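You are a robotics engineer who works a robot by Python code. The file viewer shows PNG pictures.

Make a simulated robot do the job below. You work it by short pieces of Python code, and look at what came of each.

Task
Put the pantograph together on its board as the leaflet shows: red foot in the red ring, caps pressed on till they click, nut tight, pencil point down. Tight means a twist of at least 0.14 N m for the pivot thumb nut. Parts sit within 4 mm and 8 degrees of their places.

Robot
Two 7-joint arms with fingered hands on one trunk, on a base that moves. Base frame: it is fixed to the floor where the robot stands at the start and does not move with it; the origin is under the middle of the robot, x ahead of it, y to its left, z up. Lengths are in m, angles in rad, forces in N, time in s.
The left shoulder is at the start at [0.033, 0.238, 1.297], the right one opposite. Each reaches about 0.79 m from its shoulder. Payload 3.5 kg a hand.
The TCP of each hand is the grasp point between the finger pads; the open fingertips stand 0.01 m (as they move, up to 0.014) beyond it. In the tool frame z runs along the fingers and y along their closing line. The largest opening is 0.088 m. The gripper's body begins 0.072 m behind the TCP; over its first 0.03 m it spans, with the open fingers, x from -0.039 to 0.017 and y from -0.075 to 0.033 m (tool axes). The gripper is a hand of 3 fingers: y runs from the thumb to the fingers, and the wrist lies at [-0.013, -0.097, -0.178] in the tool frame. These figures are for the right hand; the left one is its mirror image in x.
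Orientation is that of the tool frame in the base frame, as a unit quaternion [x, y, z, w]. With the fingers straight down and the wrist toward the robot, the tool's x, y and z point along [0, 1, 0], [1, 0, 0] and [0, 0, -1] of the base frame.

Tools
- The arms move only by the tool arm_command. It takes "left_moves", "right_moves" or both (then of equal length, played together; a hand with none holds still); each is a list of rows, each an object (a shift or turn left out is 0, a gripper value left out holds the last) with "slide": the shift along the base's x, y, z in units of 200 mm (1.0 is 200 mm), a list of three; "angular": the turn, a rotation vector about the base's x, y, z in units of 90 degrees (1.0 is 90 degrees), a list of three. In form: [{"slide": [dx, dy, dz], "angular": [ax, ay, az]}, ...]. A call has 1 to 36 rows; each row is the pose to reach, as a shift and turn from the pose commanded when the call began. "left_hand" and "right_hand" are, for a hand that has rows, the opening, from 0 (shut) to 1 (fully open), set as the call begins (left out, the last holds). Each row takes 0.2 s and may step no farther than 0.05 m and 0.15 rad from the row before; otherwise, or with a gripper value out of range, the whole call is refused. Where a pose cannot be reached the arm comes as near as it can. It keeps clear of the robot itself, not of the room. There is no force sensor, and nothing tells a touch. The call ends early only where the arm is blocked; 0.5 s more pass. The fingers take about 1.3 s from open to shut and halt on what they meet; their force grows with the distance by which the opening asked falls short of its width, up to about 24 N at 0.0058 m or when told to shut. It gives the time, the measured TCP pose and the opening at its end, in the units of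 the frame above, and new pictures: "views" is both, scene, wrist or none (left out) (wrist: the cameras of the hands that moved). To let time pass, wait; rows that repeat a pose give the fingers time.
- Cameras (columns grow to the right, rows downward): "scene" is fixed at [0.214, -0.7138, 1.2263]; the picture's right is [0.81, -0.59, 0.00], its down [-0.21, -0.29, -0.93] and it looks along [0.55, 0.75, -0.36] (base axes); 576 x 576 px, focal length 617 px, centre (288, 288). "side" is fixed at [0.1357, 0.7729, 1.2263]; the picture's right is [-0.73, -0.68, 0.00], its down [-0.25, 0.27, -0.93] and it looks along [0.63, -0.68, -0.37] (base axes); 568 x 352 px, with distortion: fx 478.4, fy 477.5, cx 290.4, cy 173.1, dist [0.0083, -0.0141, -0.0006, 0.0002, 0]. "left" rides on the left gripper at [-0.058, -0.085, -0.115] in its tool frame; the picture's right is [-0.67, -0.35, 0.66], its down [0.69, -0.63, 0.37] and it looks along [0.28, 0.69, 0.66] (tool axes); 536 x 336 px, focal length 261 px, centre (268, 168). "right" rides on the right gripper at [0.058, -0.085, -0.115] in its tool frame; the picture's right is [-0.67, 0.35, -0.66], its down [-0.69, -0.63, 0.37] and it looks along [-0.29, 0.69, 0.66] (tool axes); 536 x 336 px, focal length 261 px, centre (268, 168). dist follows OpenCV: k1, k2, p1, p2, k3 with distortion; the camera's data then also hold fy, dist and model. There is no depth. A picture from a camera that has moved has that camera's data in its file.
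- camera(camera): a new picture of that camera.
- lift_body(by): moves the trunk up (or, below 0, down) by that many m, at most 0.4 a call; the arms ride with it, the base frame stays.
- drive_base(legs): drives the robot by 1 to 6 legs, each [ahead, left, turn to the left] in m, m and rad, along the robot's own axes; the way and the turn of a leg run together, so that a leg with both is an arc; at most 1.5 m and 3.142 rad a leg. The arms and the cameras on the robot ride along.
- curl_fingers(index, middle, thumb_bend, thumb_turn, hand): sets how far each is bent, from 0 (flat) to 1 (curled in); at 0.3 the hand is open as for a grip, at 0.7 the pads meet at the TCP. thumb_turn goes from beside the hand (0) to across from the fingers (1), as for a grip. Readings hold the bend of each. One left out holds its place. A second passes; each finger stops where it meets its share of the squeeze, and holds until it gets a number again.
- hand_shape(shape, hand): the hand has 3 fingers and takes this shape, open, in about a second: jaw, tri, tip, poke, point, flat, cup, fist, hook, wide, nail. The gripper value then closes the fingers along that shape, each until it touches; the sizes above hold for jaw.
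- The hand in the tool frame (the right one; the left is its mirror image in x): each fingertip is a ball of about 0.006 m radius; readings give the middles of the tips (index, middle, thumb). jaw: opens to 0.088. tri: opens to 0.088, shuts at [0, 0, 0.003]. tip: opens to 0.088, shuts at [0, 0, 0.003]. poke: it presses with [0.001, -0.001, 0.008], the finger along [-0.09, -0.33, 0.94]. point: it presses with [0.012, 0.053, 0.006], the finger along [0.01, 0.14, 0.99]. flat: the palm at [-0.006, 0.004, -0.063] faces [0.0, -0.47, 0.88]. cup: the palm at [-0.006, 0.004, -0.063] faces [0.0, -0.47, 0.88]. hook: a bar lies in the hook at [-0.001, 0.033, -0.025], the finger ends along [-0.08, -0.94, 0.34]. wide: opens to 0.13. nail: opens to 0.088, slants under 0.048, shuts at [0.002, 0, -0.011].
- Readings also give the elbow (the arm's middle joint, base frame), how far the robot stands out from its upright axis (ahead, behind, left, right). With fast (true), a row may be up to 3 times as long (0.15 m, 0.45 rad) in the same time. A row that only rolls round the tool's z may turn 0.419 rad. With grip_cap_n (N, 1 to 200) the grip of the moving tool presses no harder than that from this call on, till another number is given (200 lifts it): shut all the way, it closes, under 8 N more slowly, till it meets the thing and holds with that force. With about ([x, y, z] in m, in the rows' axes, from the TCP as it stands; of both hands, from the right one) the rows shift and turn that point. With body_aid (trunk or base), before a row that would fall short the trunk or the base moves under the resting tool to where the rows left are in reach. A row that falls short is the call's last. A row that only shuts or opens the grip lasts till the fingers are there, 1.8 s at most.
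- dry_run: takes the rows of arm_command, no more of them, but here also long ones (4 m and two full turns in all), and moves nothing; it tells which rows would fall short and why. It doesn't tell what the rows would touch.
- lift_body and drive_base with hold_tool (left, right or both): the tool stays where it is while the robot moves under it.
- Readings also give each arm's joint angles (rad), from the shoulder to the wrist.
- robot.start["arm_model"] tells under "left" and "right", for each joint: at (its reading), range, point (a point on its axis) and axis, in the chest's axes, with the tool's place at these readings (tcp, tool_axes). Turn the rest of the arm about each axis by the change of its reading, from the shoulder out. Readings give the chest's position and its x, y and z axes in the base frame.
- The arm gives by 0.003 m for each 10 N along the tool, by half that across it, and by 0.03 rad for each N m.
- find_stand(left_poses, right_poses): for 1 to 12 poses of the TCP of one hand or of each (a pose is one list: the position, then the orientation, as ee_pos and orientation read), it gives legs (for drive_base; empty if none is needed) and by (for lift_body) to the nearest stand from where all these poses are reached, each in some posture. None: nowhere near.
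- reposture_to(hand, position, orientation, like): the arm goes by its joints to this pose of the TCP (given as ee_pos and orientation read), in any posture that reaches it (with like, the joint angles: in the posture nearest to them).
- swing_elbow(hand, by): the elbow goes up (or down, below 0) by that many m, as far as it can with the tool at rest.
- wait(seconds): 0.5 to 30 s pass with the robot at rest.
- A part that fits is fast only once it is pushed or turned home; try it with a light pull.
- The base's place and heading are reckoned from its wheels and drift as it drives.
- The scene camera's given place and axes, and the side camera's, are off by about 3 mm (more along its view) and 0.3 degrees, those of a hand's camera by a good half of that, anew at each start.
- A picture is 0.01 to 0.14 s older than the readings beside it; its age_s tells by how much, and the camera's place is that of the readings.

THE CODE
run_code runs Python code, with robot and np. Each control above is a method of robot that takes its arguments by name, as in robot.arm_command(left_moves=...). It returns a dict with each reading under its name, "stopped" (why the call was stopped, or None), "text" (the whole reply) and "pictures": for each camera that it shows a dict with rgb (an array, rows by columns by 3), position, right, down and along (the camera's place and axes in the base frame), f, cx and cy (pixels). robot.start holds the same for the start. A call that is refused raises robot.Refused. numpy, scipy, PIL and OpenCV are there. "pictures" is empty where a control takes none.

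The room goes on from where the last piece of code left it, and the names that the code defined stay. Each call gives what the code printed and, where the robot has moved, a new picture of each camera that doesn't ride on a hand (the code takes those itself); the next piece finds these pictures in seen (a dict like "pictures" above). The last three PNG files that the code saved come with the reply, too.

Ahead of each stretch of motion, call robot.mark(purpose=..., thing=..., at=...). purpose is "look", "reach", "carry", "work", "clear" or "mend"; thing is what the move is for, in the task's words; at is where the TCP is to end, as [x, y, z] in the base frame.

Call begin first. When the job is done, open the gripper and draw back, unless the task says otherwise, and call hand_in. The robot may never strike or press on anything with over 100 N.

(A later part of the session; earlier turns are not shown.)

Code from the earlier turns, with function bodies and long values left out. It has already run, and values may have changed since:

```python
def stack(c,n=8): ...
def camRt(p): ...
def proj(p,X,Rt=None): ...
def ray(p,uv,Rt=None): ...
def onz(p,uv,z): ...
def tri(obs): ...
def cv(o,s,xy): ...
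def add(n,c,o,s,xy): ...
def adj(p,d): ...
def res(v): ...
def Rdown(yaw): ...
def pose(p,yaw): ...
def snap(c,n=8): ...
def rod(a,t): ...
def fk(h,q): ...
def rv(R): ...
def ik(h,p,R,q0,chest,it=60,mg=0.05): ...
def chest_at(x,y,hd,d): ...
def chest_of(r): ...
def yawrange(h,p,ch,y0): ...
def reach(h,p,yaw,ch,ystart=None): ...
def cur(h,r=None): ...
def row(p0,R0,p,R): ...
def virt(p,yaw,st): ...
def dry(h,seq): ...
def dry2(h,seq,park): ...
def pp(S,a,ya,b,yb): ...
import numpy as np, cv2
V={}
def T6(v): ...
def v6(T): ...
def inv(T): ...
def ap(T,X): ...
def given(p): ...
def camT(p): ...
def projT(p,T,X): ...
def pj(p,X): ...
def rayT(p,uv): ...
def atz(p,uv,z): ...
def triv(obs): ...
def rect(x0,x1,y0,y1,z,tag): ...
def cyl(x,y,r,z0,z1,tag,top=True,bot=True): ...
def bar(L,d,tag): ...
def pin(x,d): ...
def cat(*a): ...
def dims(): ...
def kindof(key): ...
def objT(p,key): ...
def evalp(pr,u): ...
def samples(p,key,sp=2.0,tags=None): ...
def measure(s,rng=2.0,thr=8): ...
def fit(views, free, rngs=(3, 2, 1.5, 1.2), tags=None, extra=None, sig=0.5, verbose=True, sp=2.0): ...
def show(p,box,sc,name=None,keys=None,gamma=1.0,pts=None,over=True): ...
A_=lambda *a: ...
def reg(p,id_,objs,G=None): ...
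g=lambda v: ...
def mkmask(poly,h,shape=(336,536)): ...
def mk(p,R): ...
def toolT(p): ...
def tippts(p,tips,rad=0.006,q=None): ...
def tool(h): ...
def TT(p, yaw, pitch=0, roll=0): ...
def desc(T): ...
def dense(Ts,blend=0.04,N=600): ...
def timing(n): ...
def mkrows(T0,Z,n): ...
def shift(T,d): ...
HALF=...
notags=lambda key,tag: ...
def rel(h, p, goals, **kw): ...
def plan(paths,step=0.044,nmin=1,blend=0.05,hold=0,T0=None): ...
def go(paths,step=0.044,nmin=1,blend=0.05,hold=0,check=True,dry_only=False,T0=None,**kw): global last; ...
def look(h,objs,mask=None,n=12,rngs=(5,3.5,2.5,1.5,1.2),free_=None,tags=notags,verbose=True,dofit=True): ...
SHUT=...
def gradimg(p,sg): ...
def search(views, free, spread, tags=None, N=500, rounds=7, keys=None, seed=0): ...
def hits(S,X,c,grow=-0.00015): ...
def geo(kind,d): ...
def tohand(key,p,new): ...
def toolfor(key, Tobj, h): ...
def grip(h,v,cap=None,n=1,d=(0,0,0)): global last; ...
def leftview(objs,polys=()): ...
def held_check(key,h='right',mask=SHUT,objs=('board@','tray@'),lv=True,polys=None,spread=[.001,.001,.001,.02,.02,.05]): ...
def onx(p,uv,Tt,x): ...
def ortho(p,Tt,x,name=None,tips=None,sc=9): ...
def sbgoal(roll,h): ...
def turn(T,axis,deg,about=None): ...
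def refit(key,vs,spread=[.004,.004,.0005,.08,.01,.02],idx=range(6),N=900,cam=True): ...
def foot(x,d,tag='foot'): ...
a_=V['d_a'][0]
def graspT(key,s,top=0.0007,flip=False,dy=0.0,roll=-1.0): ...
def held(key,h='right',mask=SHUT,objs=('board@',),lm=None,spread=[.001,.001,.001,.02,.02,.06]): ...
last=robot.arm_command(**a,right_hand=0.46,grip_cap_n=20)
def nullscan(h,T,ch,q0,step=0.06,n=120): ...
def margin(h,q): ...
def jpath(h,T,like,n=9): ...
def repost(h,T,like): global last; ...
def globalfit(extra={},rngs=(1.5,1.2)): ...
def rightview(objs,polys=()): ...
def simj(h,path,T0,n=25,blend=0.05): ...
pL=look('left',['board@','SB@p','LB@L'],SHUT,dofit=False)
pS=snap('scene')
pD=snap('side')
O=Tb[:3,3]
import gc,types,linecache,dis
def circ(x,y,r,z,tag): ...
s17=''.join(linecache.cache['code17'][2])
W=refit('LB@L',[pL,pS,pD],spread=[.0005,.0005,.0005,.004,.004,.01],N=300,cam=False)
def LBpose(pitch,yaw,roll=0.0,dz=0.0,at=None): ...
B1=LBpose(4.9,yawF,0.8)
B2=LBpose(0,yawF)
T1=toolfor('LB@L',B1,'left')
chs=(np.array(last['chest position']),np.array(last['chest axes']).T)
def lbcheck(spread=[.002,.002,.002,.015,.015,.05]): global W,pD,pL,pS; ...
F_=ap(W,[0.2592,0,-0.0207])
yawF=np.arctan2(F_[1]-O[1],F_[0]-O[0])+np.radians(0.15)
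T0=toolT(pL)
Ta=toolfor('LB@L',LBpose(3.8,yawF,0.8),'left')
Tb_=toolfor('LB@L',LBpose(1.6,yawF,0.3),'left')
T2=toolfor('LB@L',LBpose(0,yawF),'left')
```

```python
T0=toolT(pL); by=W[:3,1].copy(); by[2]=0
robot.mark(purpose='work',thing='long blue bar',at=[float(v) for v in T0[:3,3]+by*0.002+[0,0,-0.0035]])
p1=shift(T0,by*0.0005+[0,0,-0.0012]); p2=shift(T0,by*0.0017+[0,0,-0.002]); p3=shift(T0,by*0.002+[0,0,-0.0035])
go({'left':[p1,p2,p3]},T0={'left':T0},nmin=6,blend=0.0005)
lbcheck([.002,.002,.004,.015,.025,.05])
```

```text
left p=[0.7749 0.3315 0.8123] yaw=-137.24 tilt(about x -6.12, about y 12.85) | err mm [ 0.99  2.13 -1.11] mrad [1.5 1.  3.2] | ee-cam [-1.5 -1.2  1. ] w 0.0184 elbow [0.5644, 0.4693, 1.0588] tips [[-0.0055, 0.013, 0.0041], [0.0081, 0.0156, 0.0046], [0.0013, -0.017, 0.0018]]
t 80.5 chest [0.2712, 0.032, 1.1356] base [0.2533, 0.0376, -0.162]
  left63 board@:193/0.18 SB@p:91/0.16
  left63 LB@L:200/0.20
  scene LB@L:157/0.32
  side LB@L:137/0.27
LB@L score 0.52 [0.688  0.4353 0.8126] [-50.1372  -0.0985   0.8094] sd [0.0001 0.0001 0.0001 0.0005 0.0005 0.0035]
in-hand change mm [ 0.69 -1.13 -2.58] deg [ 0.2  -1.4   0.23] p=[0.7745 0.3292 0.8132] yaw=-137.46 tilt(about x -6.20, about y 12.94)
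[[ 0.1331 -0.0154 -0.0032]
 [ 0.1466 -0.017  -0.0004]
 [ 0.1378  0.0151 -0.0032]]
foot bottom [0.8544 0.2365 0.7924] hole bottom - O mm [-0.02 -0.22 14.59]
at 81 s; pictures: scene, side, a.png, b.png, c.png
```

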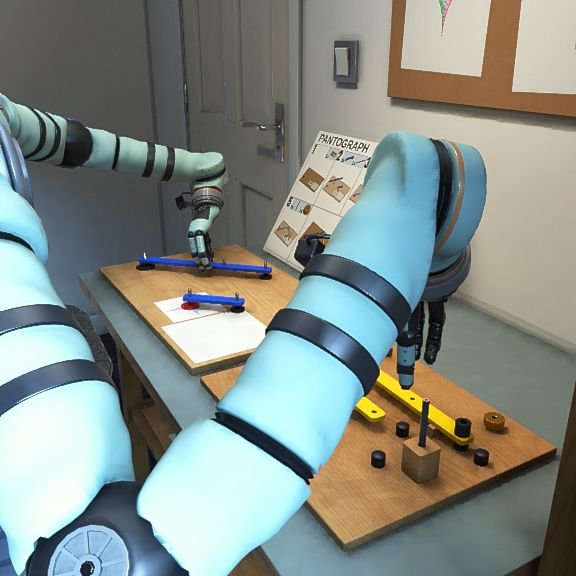

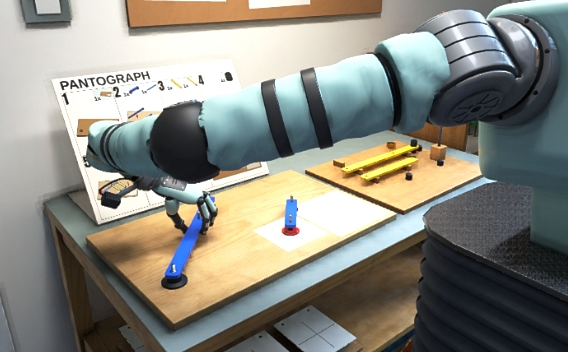

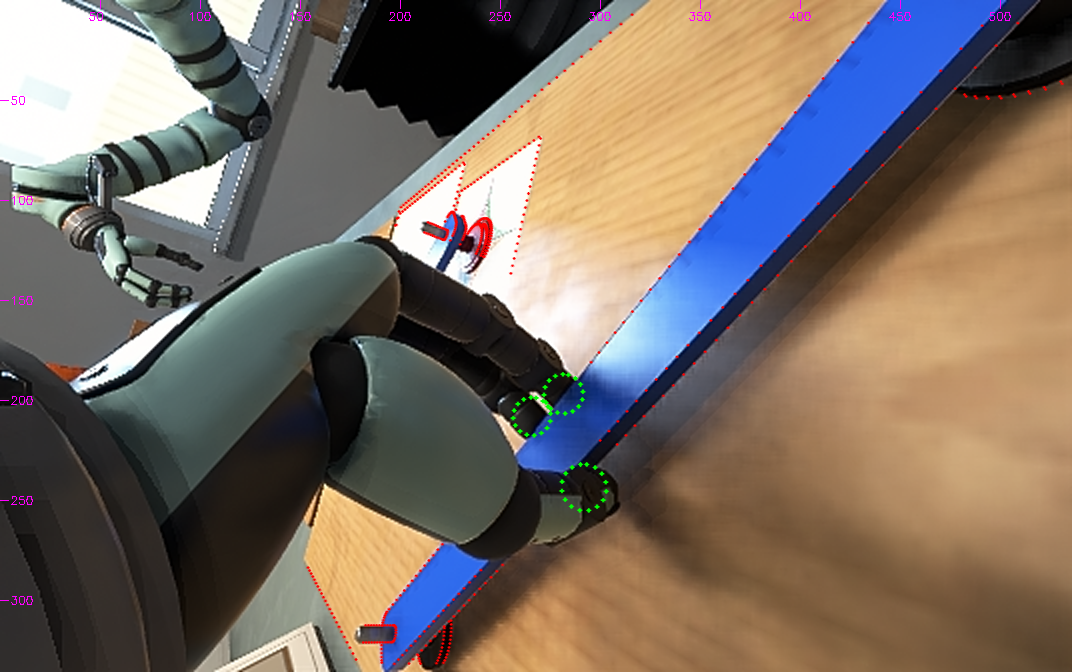

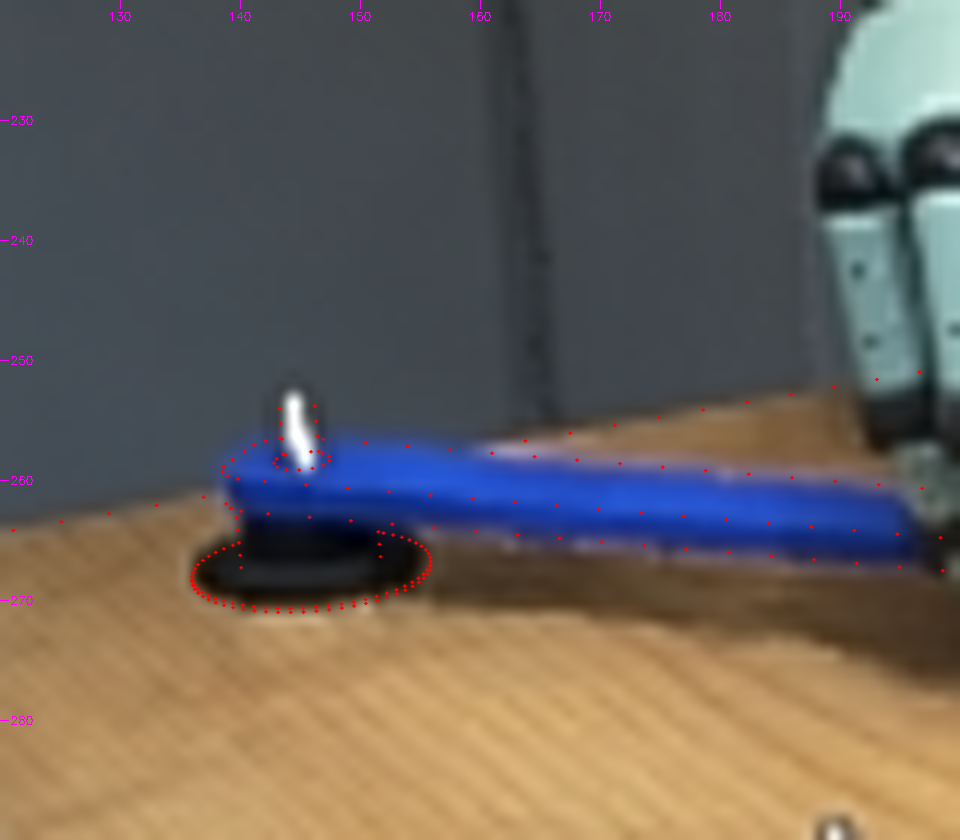

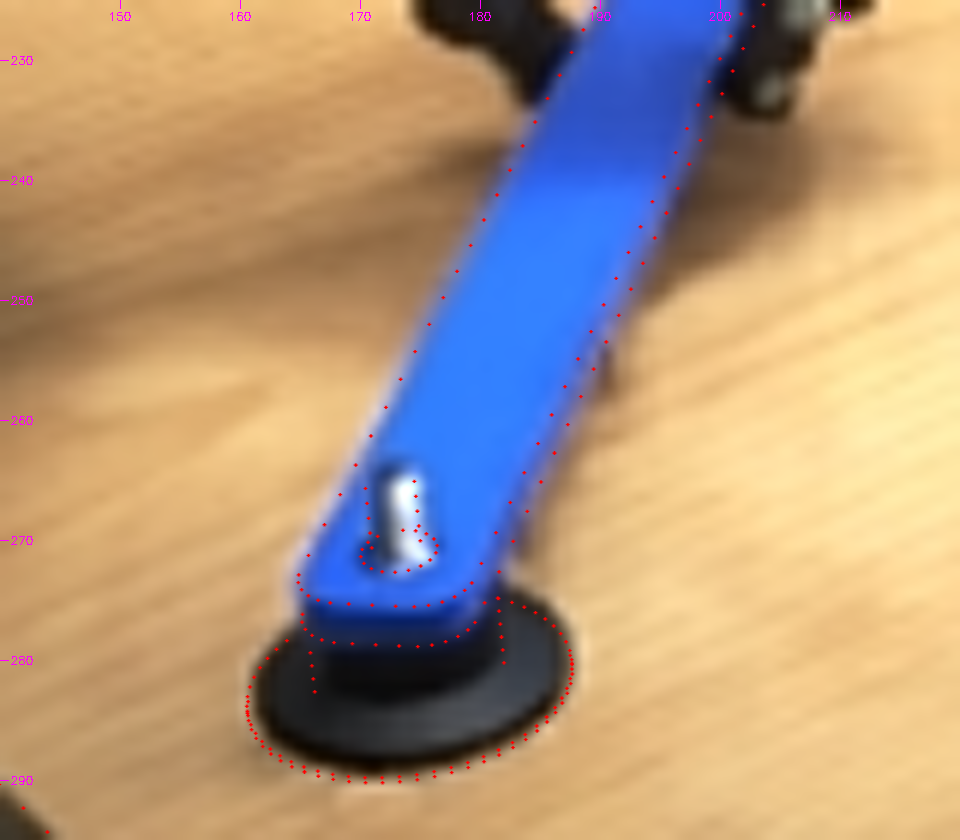

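```python
T0=toolT(pL); dth=np.degrees(V['LB@goal'][3]-v6(W)[3]); print(dth)
Tg=turn(T0,[0,0,1],dth,about=W[:3,3])
robot.mark(purpose='carry',thing='long blue bar',at=[float(v) for v in Tg[:3,3]])
go({'left':[Tg]},T0={'left':T0},nmin=3)
lbcheck([.001,.001,.001,.015,.01,.03])
Tpin=V['SB@p'][:3]; A_p=ap(W,[a_,0,0]); print('A',A_p,'|A-T|',np.linalg.norm((A_p-Tpin)[:2]),a_)
```

```text
0.9662422415105572
left p=[0.7755 0.3325 0.8133] yaw=-136.49 tilt(about x -6.14, about y 13.21) | err mm [-0.74  1.89  0.05] mrad [-2.7 -4.1  0.6] | ee-cam [ 1.5 -1.7 -1.1] w 0.0184 elbow [0.565, 0.4687, 1.0548] tips [[-0.0055, 0.013, 0.0041], [0.0081, 0.0156, 0.0046], [0.0003, -0.0176, 0.0021]]
t 81.4 chest [0.2713, 0.0318, 1.1357] base [0.2533, 0.0376, -0.162]
  left64 board@:196/0.17 SB@p:98/0.19
  left64 LB@L:201/0.21
  scene LB@L:154/0.33
  side LB@L:136/0.29
LB@L score 0.52 [0.688  0.4352 0.8127] [-49.3804  -0.1002   0.9481] sd [0.0001 0.0001 0.0001 0.0005 0.0006 0.0035]
in-hand change mm [-0.05  0.54  1.56] deg [-0.02  0.31  0.08] p=[0.7757 0.3303 0.8124] yaw=-136.69 tilt(about x -6.17, about y 13.25)
[[ 0.133  -0.0155 -0.0041]
 [ 0.1464 -0.0171 -0.0012]
 [ 0.1367  0.0155 -0.0047]]
foot bottom [0.857  0.2387 0.7925] hole bottom - O mm [-0.04 -0.31 14.67]
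A [0.8004 0.3041 0.813 ] |A-T| 0.171786459179824 0.17268073248628568
at 81 s; pictures: scene, side, a.png, b.png, c.png
```

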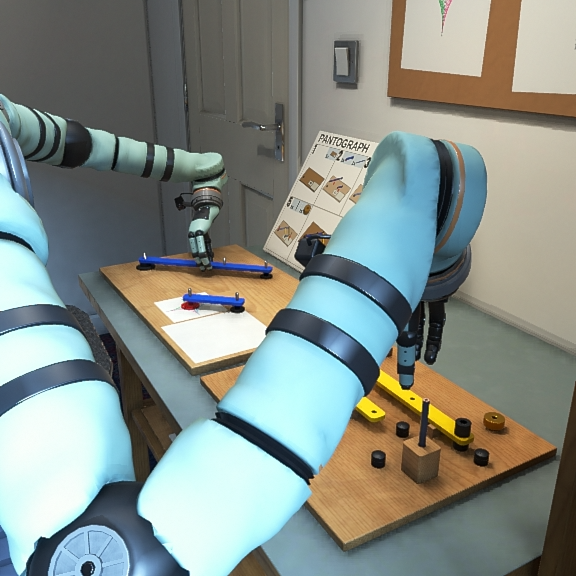

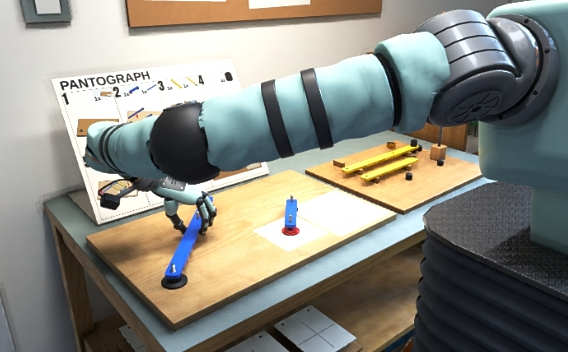

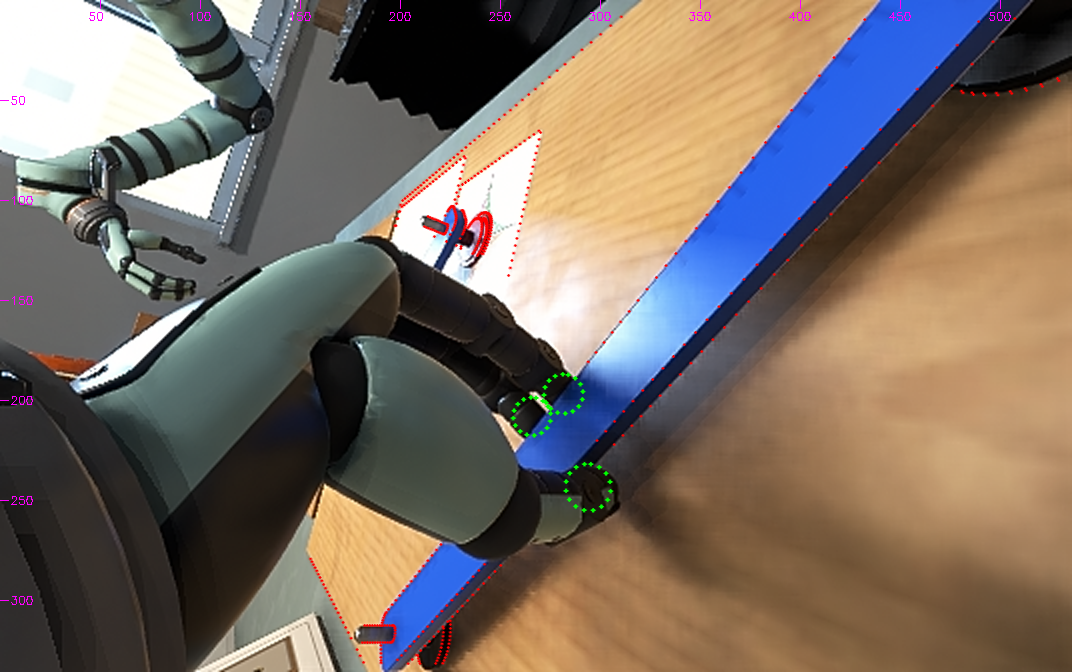

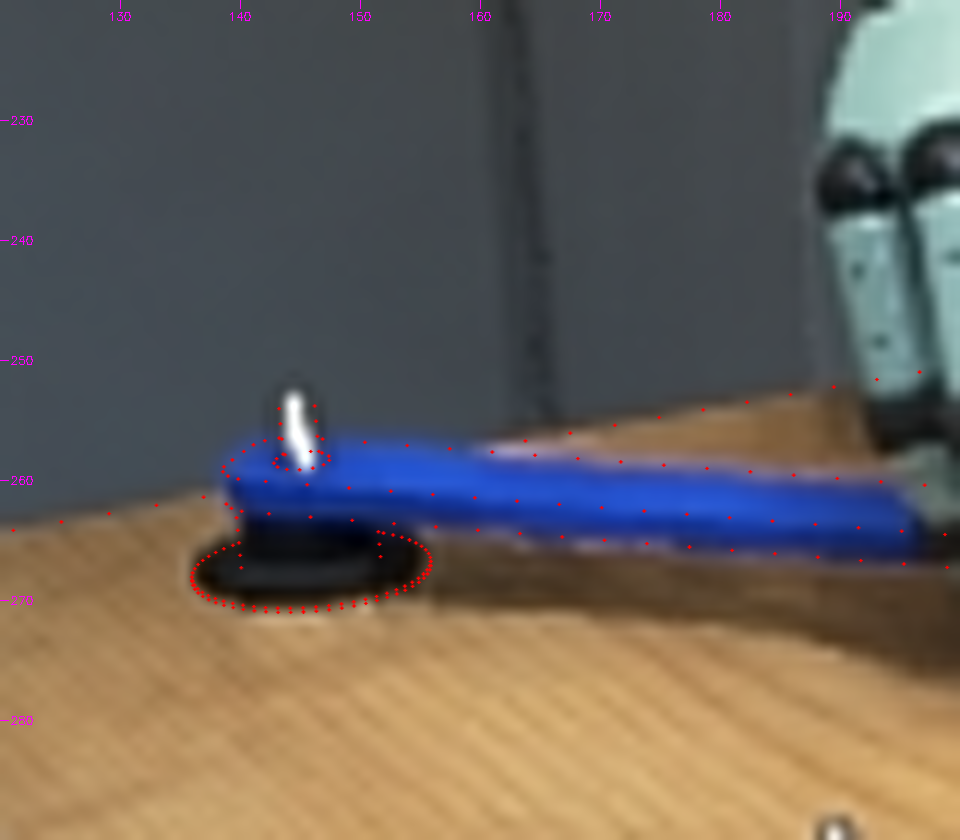

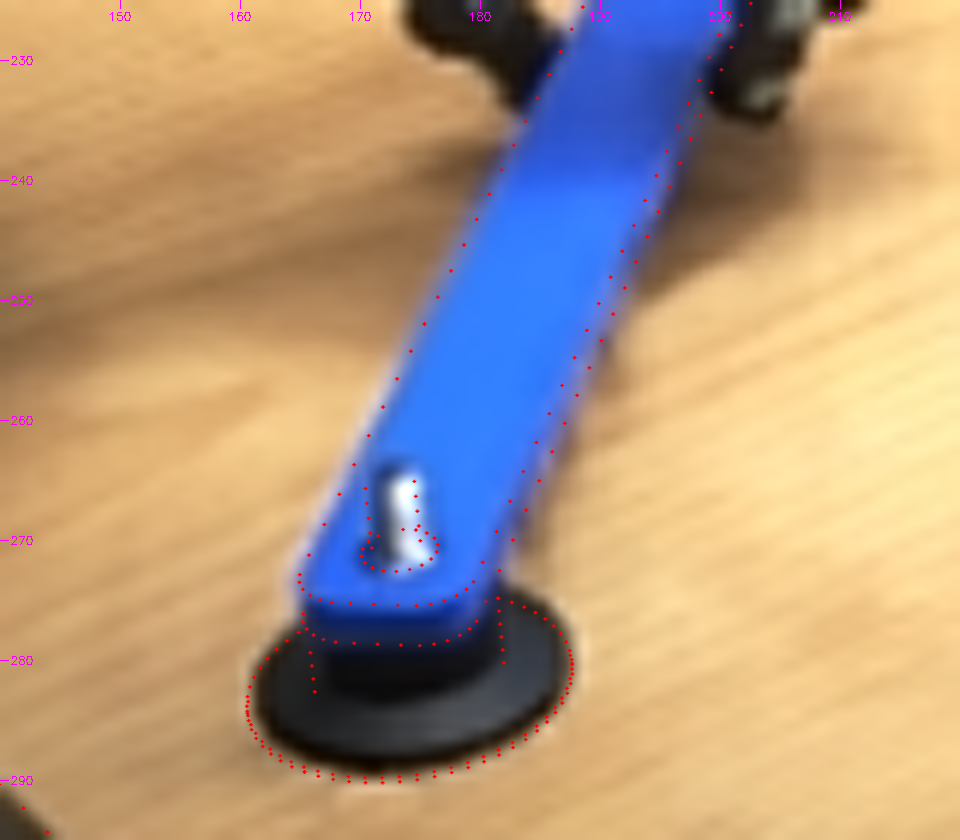

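```python
V['LB@p']=v6(W); V['LB@p'][4:]=0
robot.mark(purpose='clear',thing='long blue bar',at=[0.775,0.33,0.87])
grip('left',0.46,cap=20)
BRD=['board@','SB@p','LB@p']
pL=look('left',BRD,HALF,dofit=False); pS=snap('scene'); pD=snap('side')
for p in (pS,pD): reg(p,None,BRD)
W=refit('LB@p',[pL,pS,pD],spread=[.001,.001,.0005,.01,.003,.02],N=400)
A_p=ap(W,[a_,0,0]); print('A',A_p,'|A-T|',np.linalg.norm((A_p-Tpin)[:2]),a_,desc(toolT(pL)))
gY=graspT('YS@t',0.0864,top=-0.0005,roll=-1.0); print(desc(gY))
T0=toolT(pL)
path=[shift(T0,[0,0,0.05]),TT([0.765,0.12,0.895],-85),TT([0.72,-0.08,0.885],-28),shift(gY,[0,0,0.045]),shift(gY,[0,0,0.022])]
go({'left':path},T0={'left':T0},dry_only=True)
```

```text
grip left 0.0396 [[-0.0056, 0.0276, 0.003], [0.0096, 0.0268, 0.0041], [0.0005, -0.0276, 0.0024]] None t 82.7
  left65 LB@p:213/0.21
  scene LB@p:152/0.34
  side LB@p:129/0.29
LB@p score 0.52 [0.688  0.4353 0.8126] [-49.3108  -0.0819   0.7538] sd [0.0001 0.0001 0.0001 0.0005 0.0005 0.0034]
A [0.8006 0.3043 0.8128] |A-T| 0.17206934364692528 0.17268073248628568 p=[0.7759 0.331  0.8115] yaw=-136.64 tilt(about x -6.22, about y 13.16)
p=[ 0.6858 -0.1743  0.81  ] yaw=-6.45 tilt(about x -1.00, about y -0.00)
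22 every row is in reach
at 83 s; pictures: scene, side
```

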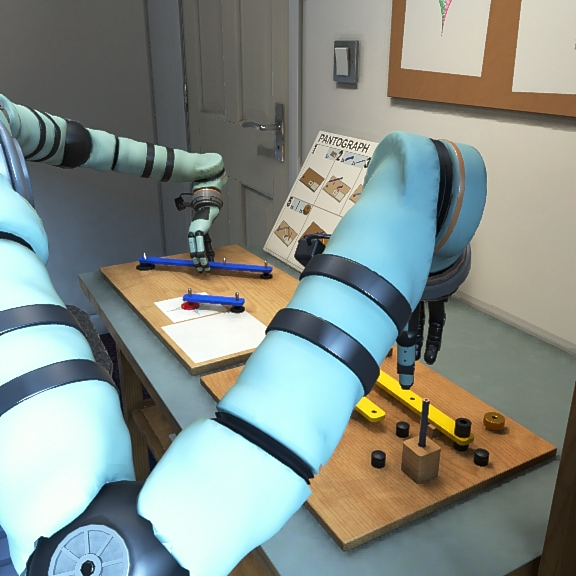

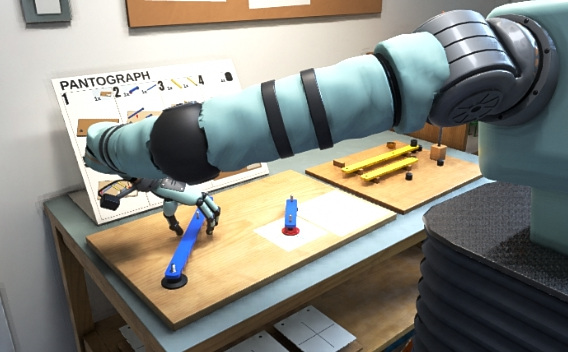

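```python
V['LB@p'][4:]=0; V['LB@p'][2]=0.8127
robot.mark(purpose='reach',thing='short yellow bar',at=[float(v) for v in gY[:3,3]])
go({'left':path},T0={'left':T0})
print(last['left_joint angles'],[l for l in last['text'].split('\n') if 'reach' in l])
TRAY=['board@','tray@','YS@t','YL@t','cap0@t','cap1@t','cap2@t','cap3@t','nut@t','pen@t','SB@p','LB@p']
pL=look('left',TRAY,HALF)
pR=rightview(TRAY)
show(pL,(0,0,536,336),2,'a.png',pts=tippts(pL,last['left_fingertips']))
show(pR,(0,0,536,336),2,'b.png',pts=tippts(pR,last['left_fingertips'],q=pL))
```

```text
left p=[ 0.689  -0.1728  0.8345] yaw=-6.25 tilt(about x -0.82, about y 0.34) | err mm [3.23 1.5  2.48] mrad [6.2 2.4 3.5] | ee-cam [-1.   0.1  1.3] w 0.0396 elbow [0.6294, 0.1323, 1.0583] tips [[-0.0056, 0.0276, 0.003], [0.0096, 0.0268, 0.0041], [0.0005, -0.0276, 0.0024]]
t 87.7 chest [0.2712, 0.0288, 1.1374] base [0.2533, 0.0376, -0.162]
[1.489, 0.099, -1.419, 1.447, 1.244, -1.887, 2.361] []
  left66 board@:17/0.28 tray@:43/0.07 YS@t:225/0.13 YL@t:130/0.08 cap0@t:99/0.46 cap1@t:89/0.35
left66 n [ 0.0007  0.0013 -0.0007 -0.0019 -0.0007 -0.0008] sd [0.0001 0.0001 0.0001 0.0003 0.0006 0.0006] p=[ 0.6874 -0.1723  0.834 ] yaw=-6.13 tilt(about x -0.85, about y 0.30)
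at 88 s; pictures: scene, side, a.png, b.png
```

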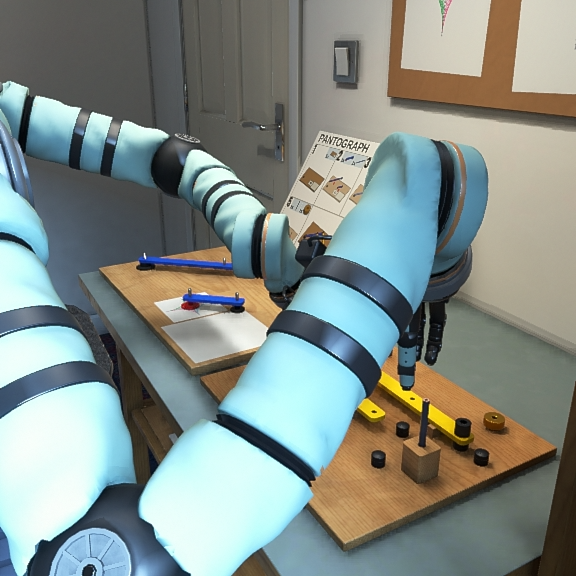

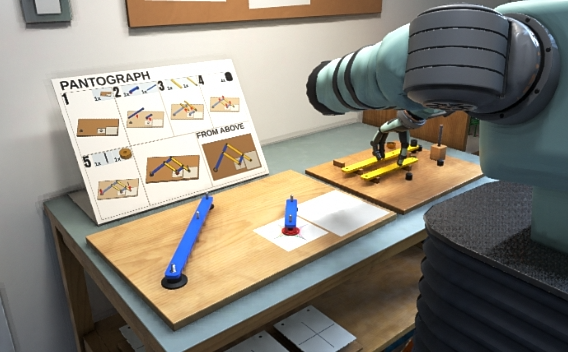

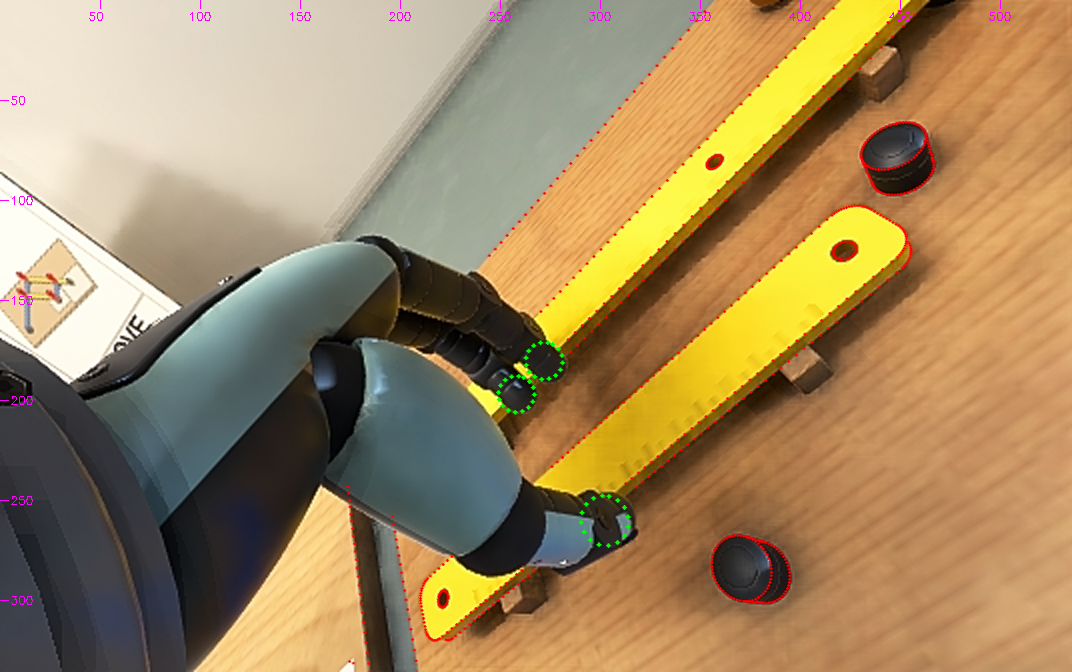

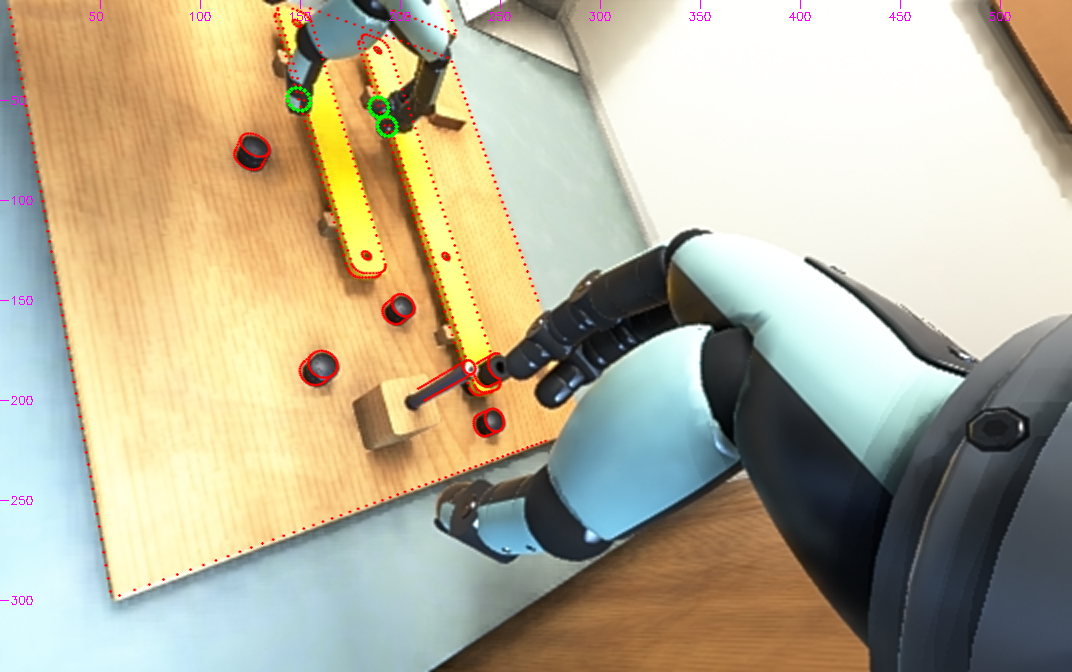

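```python
gY=graspT('YS@t',0.0874,top=-0.0006,dy=0.0012,roll=-1.5); print(desc(gY))
T0=toolT(pL)
go({'left':[shift(gY,[0,0,0.01]),gY]},T0={'left':T0},nmin=4,blend=0.005)
pL=look('left',TRAY,HALF)
tipsC=np.array([[-0.005,0.0148,0.0039],[0.009,0.016,0.0035],[0.0002,-0.018,0.0022]])
print(ap(inv(T6(V['YS@t']))@toolT(pL),tipsC))
show(pL,(0,0,536,336),2,'a.png',pts=tippts(pL,last['left_fingertips']))
```

```text
p=[ 0.6869 -0.1754  0.8099] yaw=-6.45 tilt(about x -1.50, about y 0.00)
left p=[ 0.6857 -0.1749  0.8113] yaw=-6.22 tilt(about x -1.22, about y 0.09) | err mm [-1.16  0.49  1.42] mrad [2.1 4.8 4. ] | ee-cam [-0.  -1.  -0.8] w 0.0396 elbow [0.6222, 0.132, 1.0451] tips [[-0.0056, 0.0276, 0.003], [0.0096, 0.0268, 0.0041], [0.0005, -0.0276, 0.0024]]
t 89.4 chest [0.2712, 0.0289, 1.1374] base [0.2533, 0.0376, -0.162]
  left68 board@:9/0.48 tray@:44/0.08 YS@t:239/0.11 YL@t:111/0.07 cap0@t:105/0.50 cap1@t:101/0.42
left68 n [ 0.0008 -0.0001  0.0002 -0.0006 -0.0002 -0.0003] sd [0.0001 0.0001 0.     0.0003 0.0005 0.0005] p=[ 0.6855 -0.1754  0.8107] yaw=-6.18 tilt(about x -1.22, about y 0.08)
[[ 0.0924  0.0148 -0.0034]
 [ 0.0784  0.0159 -0.003 ]
 [ 0.0874 -0.0181 -0.0024]]
at 89 s; pictures: scene, side, a.png
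```

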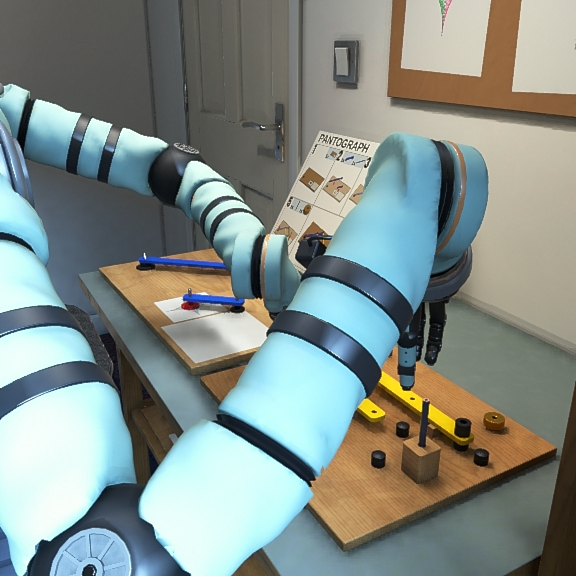

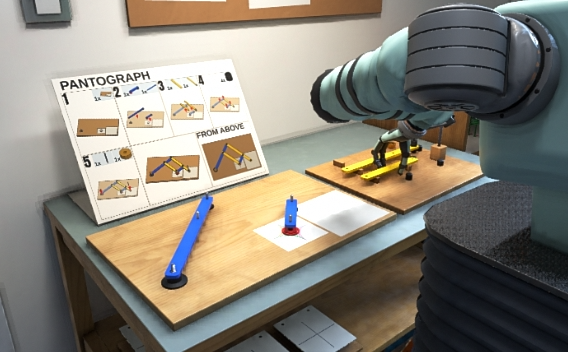

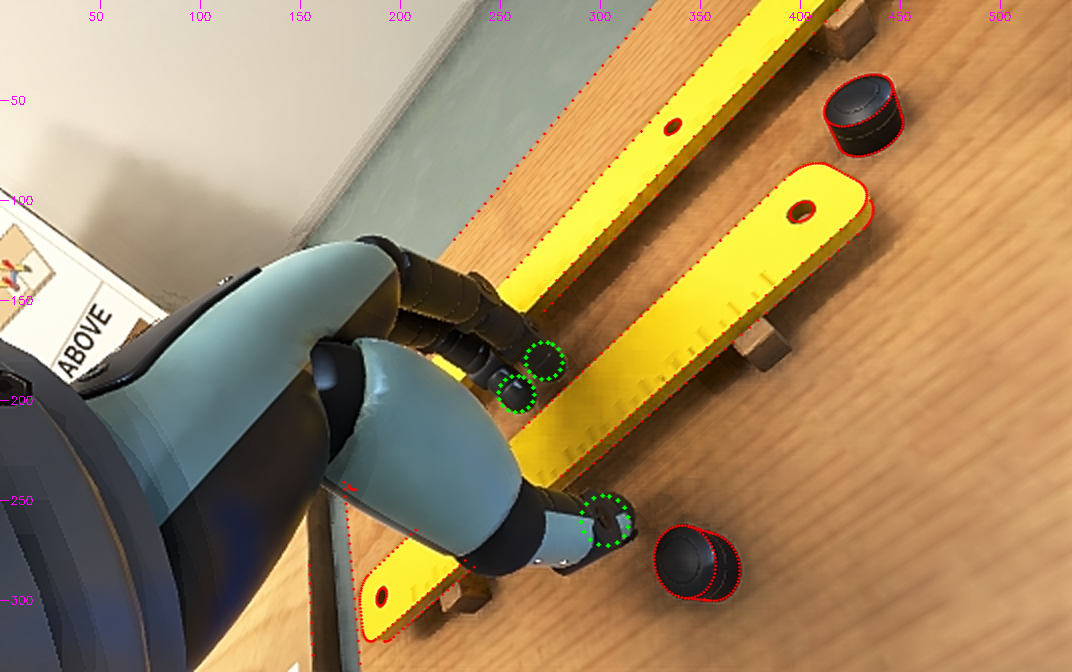

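```python
grip('left',0.205,cap=5,n=4,d=(0.0008,0,-0.0011))
OT=[k for k in TRAY if k!='YS@t']
V['YS@g']=V['YS@t'].copy()
pL=look('left',OT+['YS@g'],SHUT,dofit=False); pR=rightview(OT+['YS@g'])
W=refit('YS@g',[pL,pR],spread=[.002,.002,.0005,.02,.005,.03],N=500)
print(v6(W)-V['YS@t'],desc(toolT(pL)))
print(ap(inv(W)@toolT(pL),last['left_fingertips'])); print(ap(inv(W)@toolT(pL),tipsC))
print(tohand('YS@g',pL,'YS@L'))
show(pL,(0,0,536,336),2,'a.png',pts=tippts(pL,last['left_fingertips']))
```

```text
grip left 0.0231 [[-0.0052, 0.0161, 0.0035], [0.009, 0.0162, 0.0027], [-0.0016, -0.0171, 0.0022]] None t 90.6
  left69 YS@g:231/0.11
  right70 YS@g:105/0.22
YS@g score 0.55 [ 0.6933 -0.0883  0.8105] [-95.0575   0.1461   0.3903] sd [0.0001 0.0001 0.0001 0.001  0.0013 0.0041]
[-0.0022  0.0001 -0.      0.0243  0.0025  0.0068] p=[ 0.6864 -0.1749  0.8088] yaw=-6.18 tilt(about x -1.20, about y 0.10)
[[ 0.0924  0.0167 -0.0047]
 [ 0.0782  0.0171 -0.0039]
 [ 0.0881 -0.0164 -0.0039]]
[[ 0.0922  0.0155 -0.0051]
 [ 0.0782  0.0169 -0.0047]
 [ 0.0863 -0.0173 -0.0039]]
[-0.0032  0.0866  0.0029 -1.5532  0.0018 -0.011 ]
at 91 s; pictures: scene, side, a.png
```

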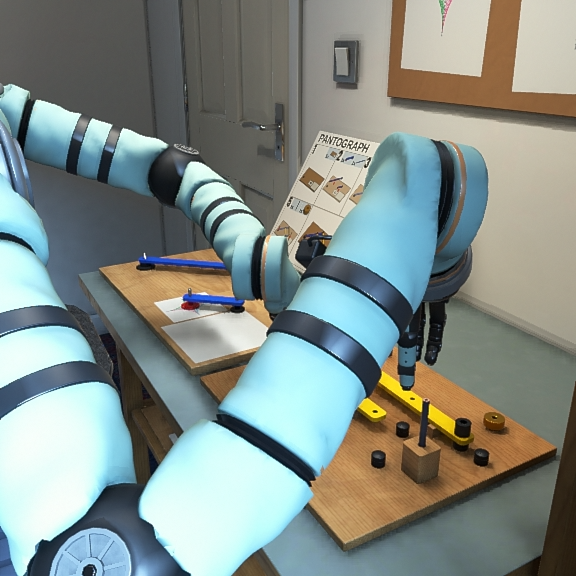

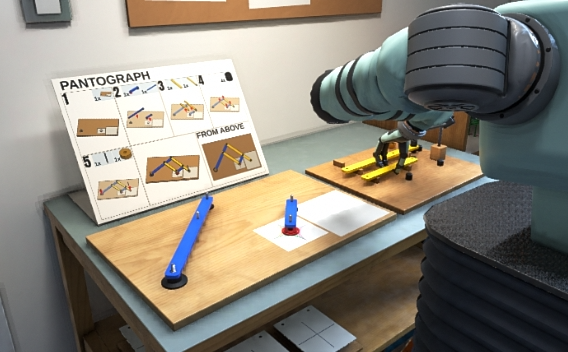

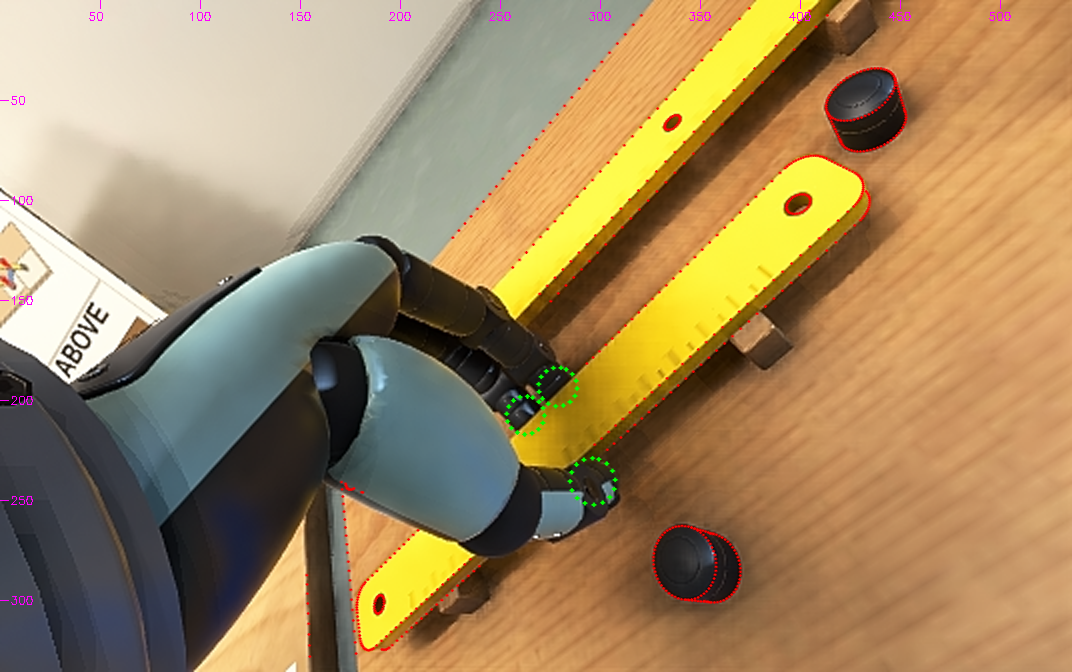

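```python
robot.mark(purpose='carry',thing='short yellow bar',at=[0.733,0.25,0.84])
T0=toolT(pL)
go({'left':[shift(T0,[0,0,0.012])]},T0={'left':T0},nmin=3)
def hcheck(key,objs,fixed=False,right=True,spread=[.001,.001,.001,.02,.03,.06],mask=SHUT):
    global pL,pR,pS,pD,W
    pL=look('left',objs+[key],mask,dofit=False); vs=[pL]
    if right: pR=rightview(objs+[key]); pR['with']={'left':pL}; vs.append(pR)
    if fixed:
        pS=snap('scene'); pD=snap('side')
        for p in (pS,pD): reg(p,None,objs+[key]); p['with']={'left':pL}; vs.append(p)
    old=V[key].copy(); W=refit(key,vs,spread=spread,N=500)
    d=V[key]-old; print('in-hand change mm',np.round(d[:3]*1000,2),'deg',np.round(np.degrees(d[3:]),2),desc(toolT(pL))); print(ap(inv(W)@toolT(pL),last['left_fingertips']))
    show(pL,(0,0,536,336),2,'a.png',pts=tippts(pL,last['left_fingertips']))
hcheck('YS@L',OT)
```

```text
left p=[ 0.6861 -0.1767  0.8216] yaw=-6.28 tilt(about x -1.13, about y 0.02) | err mm [-0.31 -1.85  0.82] mrad [-1.1  1.5 -1.8] | ee-cam [ 0.6 -0.4 -2. ] w 0.019 elbow [0.6243, 0.1292, 1.0461] tips [[-0.0052, 0.0146, 0.0033], [0.0097, 0.0155, 0.0029], [0.0001, -0.0162, 0.0025]]
t 91.7 chest [0.2713, 0.0289, 1.1373] base [0.2533, 0.0376, -0.162]
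  left71 YS@L:236/0.12
  right72 YS@L:98/0.18
YS@L score 0.54 [ 0.6925 -0.0885  0.8203] [-94.7116  -0.512    0.4964] sd [0.0001 0.0001 0.0001 0.0009 0.0012 0.0041]
in-hand change mm [-1.    0.1  -1.15] deg [ 0.41 -0.6   0.09] p=[ 0.6864 -0.1752  0.8199] yaw=-6.23 tilt(about x -1.22, about y 0.05)
[[ 0.0925  0.0156 -0.0044]
 [ 0.0777  0.0169 -0.0038]
 [ 0.0864 -0.0151 -0.0039]]
at 92 s; pictures: scene, side, a.png
```

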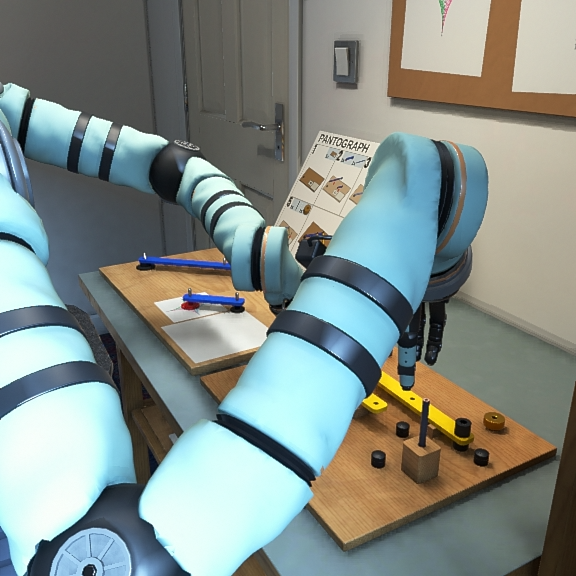

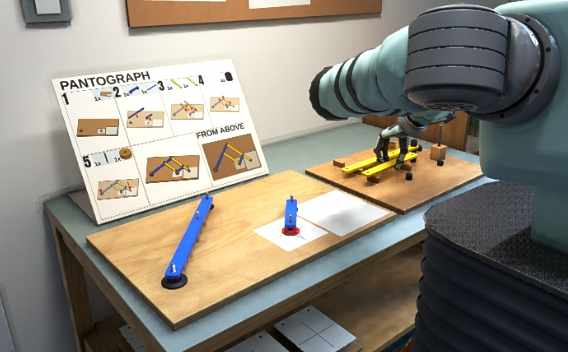

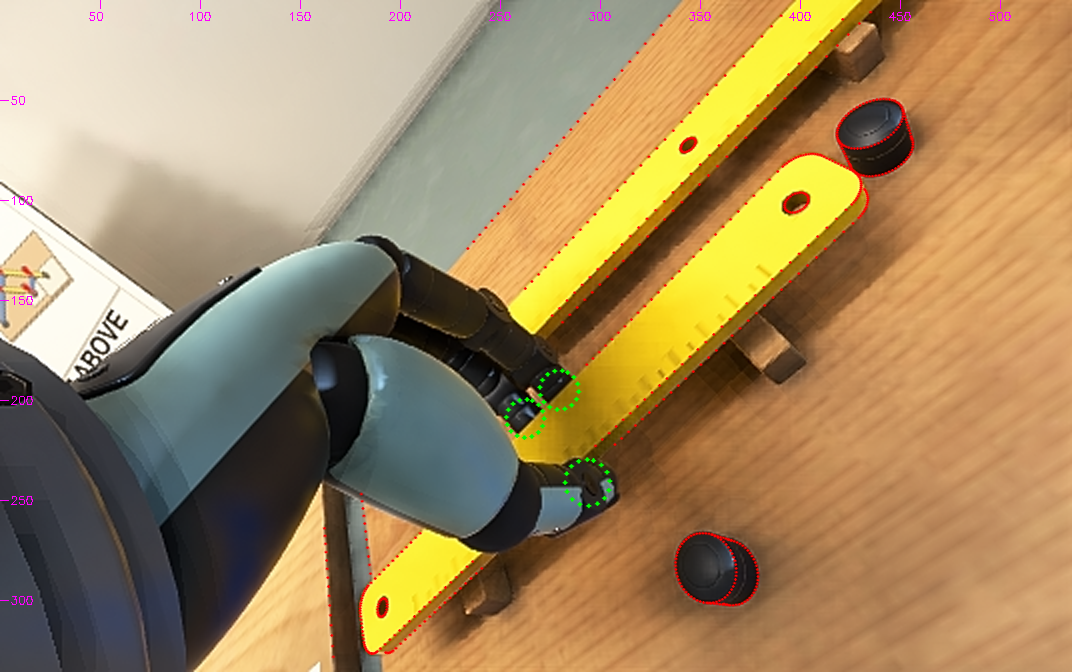

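```python
def pinsW():
    L=T6(V['LB@p']); S=T6(V['SB@p']); a=V['d_a'][0]; b=V['d_b'][0]
    return ap(L,[a,0,0]),ap(L,[a+b,0,0]),ap(S,[0,0,0]),ap(S,[b,0,0])
def Ypose(P0,P1,ztop,pitch=0.0,roll=0.0,anchor=0.5):
    # yellow bar with hole 0 toward P0, hole a toward P1; ztop = top height at the anchor
    a=V['d_a'][0]; d=(P1-P0)[:2]; yaw=np.arctan2(d[1],d[0]); B=T6(np.array([0,0,0,yaw,np.radians(pitch),np.radians(roll)]))
    c=P0+(P1-P0)*anchor; m=ap(B,[a*anchor,0,-0.0059]); B[:3,3]=[c[0]-m[0],c[1]-m[1],ztop-0.0059-m[2]]; return B
pA,pB,pT,pC=pinsW(); print(pA,pB,pT,pC)
Th=toolfor('YS@L',Ypose(pA,pT,0.843),'left'); print(desc(Th))
T0=toolT(pL)
path=[shift(T0,[0.008,0.01,0.045]),TT([0.74,0.04,0.885],-32),shift(Th,[0.003,-0.03,0.03]),Th]
robot.mark(purpose='carry',thing='short yellow bar',at=[float(v) for v in Th[:3,3]-[0,0,0.024]])
go({'left':path},T0={'left':T0},step=0.042)
print(last['left_joint angles'],[l for l in last['text'].split('\n') if 'reach' in l])
hcheck('YS@L',BRD,fixed=True,right=False,spread=[.002,.002,.003,.02,.05,.08])
show(pS,(170,230,270,320),10,'b.png'); show(pD,(180,160,320,250),7,'c.png')
```

```text
[0.8007 0.3043 0.8127] [0.857  0.2388 0.8127] [0.6665 0.1965 0.8129] [0.7236 0.1316 0.8129]
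p=[0.7338 0.2491 0.8418] yaw=-52.74 tilt(about x -0.71, about y 0.54)
left p=[0.7332 0.2487 0.8433] yaw=-52.83 tilt(about x -0.95, about y 0.29) | err mm [-0.64 -0.49  1.54] mrad [-6.   1.  -1.6] | ee-cam [-0.6 -0.2  1.6] w 0.0201 elbow [0.5087, 0.524, 1.1598] tips [[-0.0044, 0.0147, 0.0031], [0.0083, 0.0147, 0.0023], [-0.0004, -0.0165, 0.0014]]
t 95.5 chest [0.2686, 0.0308, 1.1365] base [0.2533, 0.0376, -0.162]
[1.037, 1.595, -1.326, 2.084, 1.501, -0.49, 0.175] []
  left73 YS@L:232/0.14
  scene YS@L:79/0.27
  side YS@L:95/0.31
YS@L score 0.54 [0.799  0.3036 0.8436] [-140.0926   -0.7683   -0.0789] sd [0.0001 0.0001 0.0001 0.0008 0.001  0.0039]
in-hand change mm [-1.23 -0.23 -1.11] deg [ 1.24 -0.51 -0.32] p=[0.7327 0.2476 0.8439] yaw=-52.85 tilt(about x -0.95, about y 0.31)
[[ 0.0919  0.015  -0.0038]
 [ 0.0792  0.0156 -0.0028]
 [ 0.0864 -0.016  -0.0026]]
at 96 s; pictures: scene, side, a.png, b.png, c.png
```

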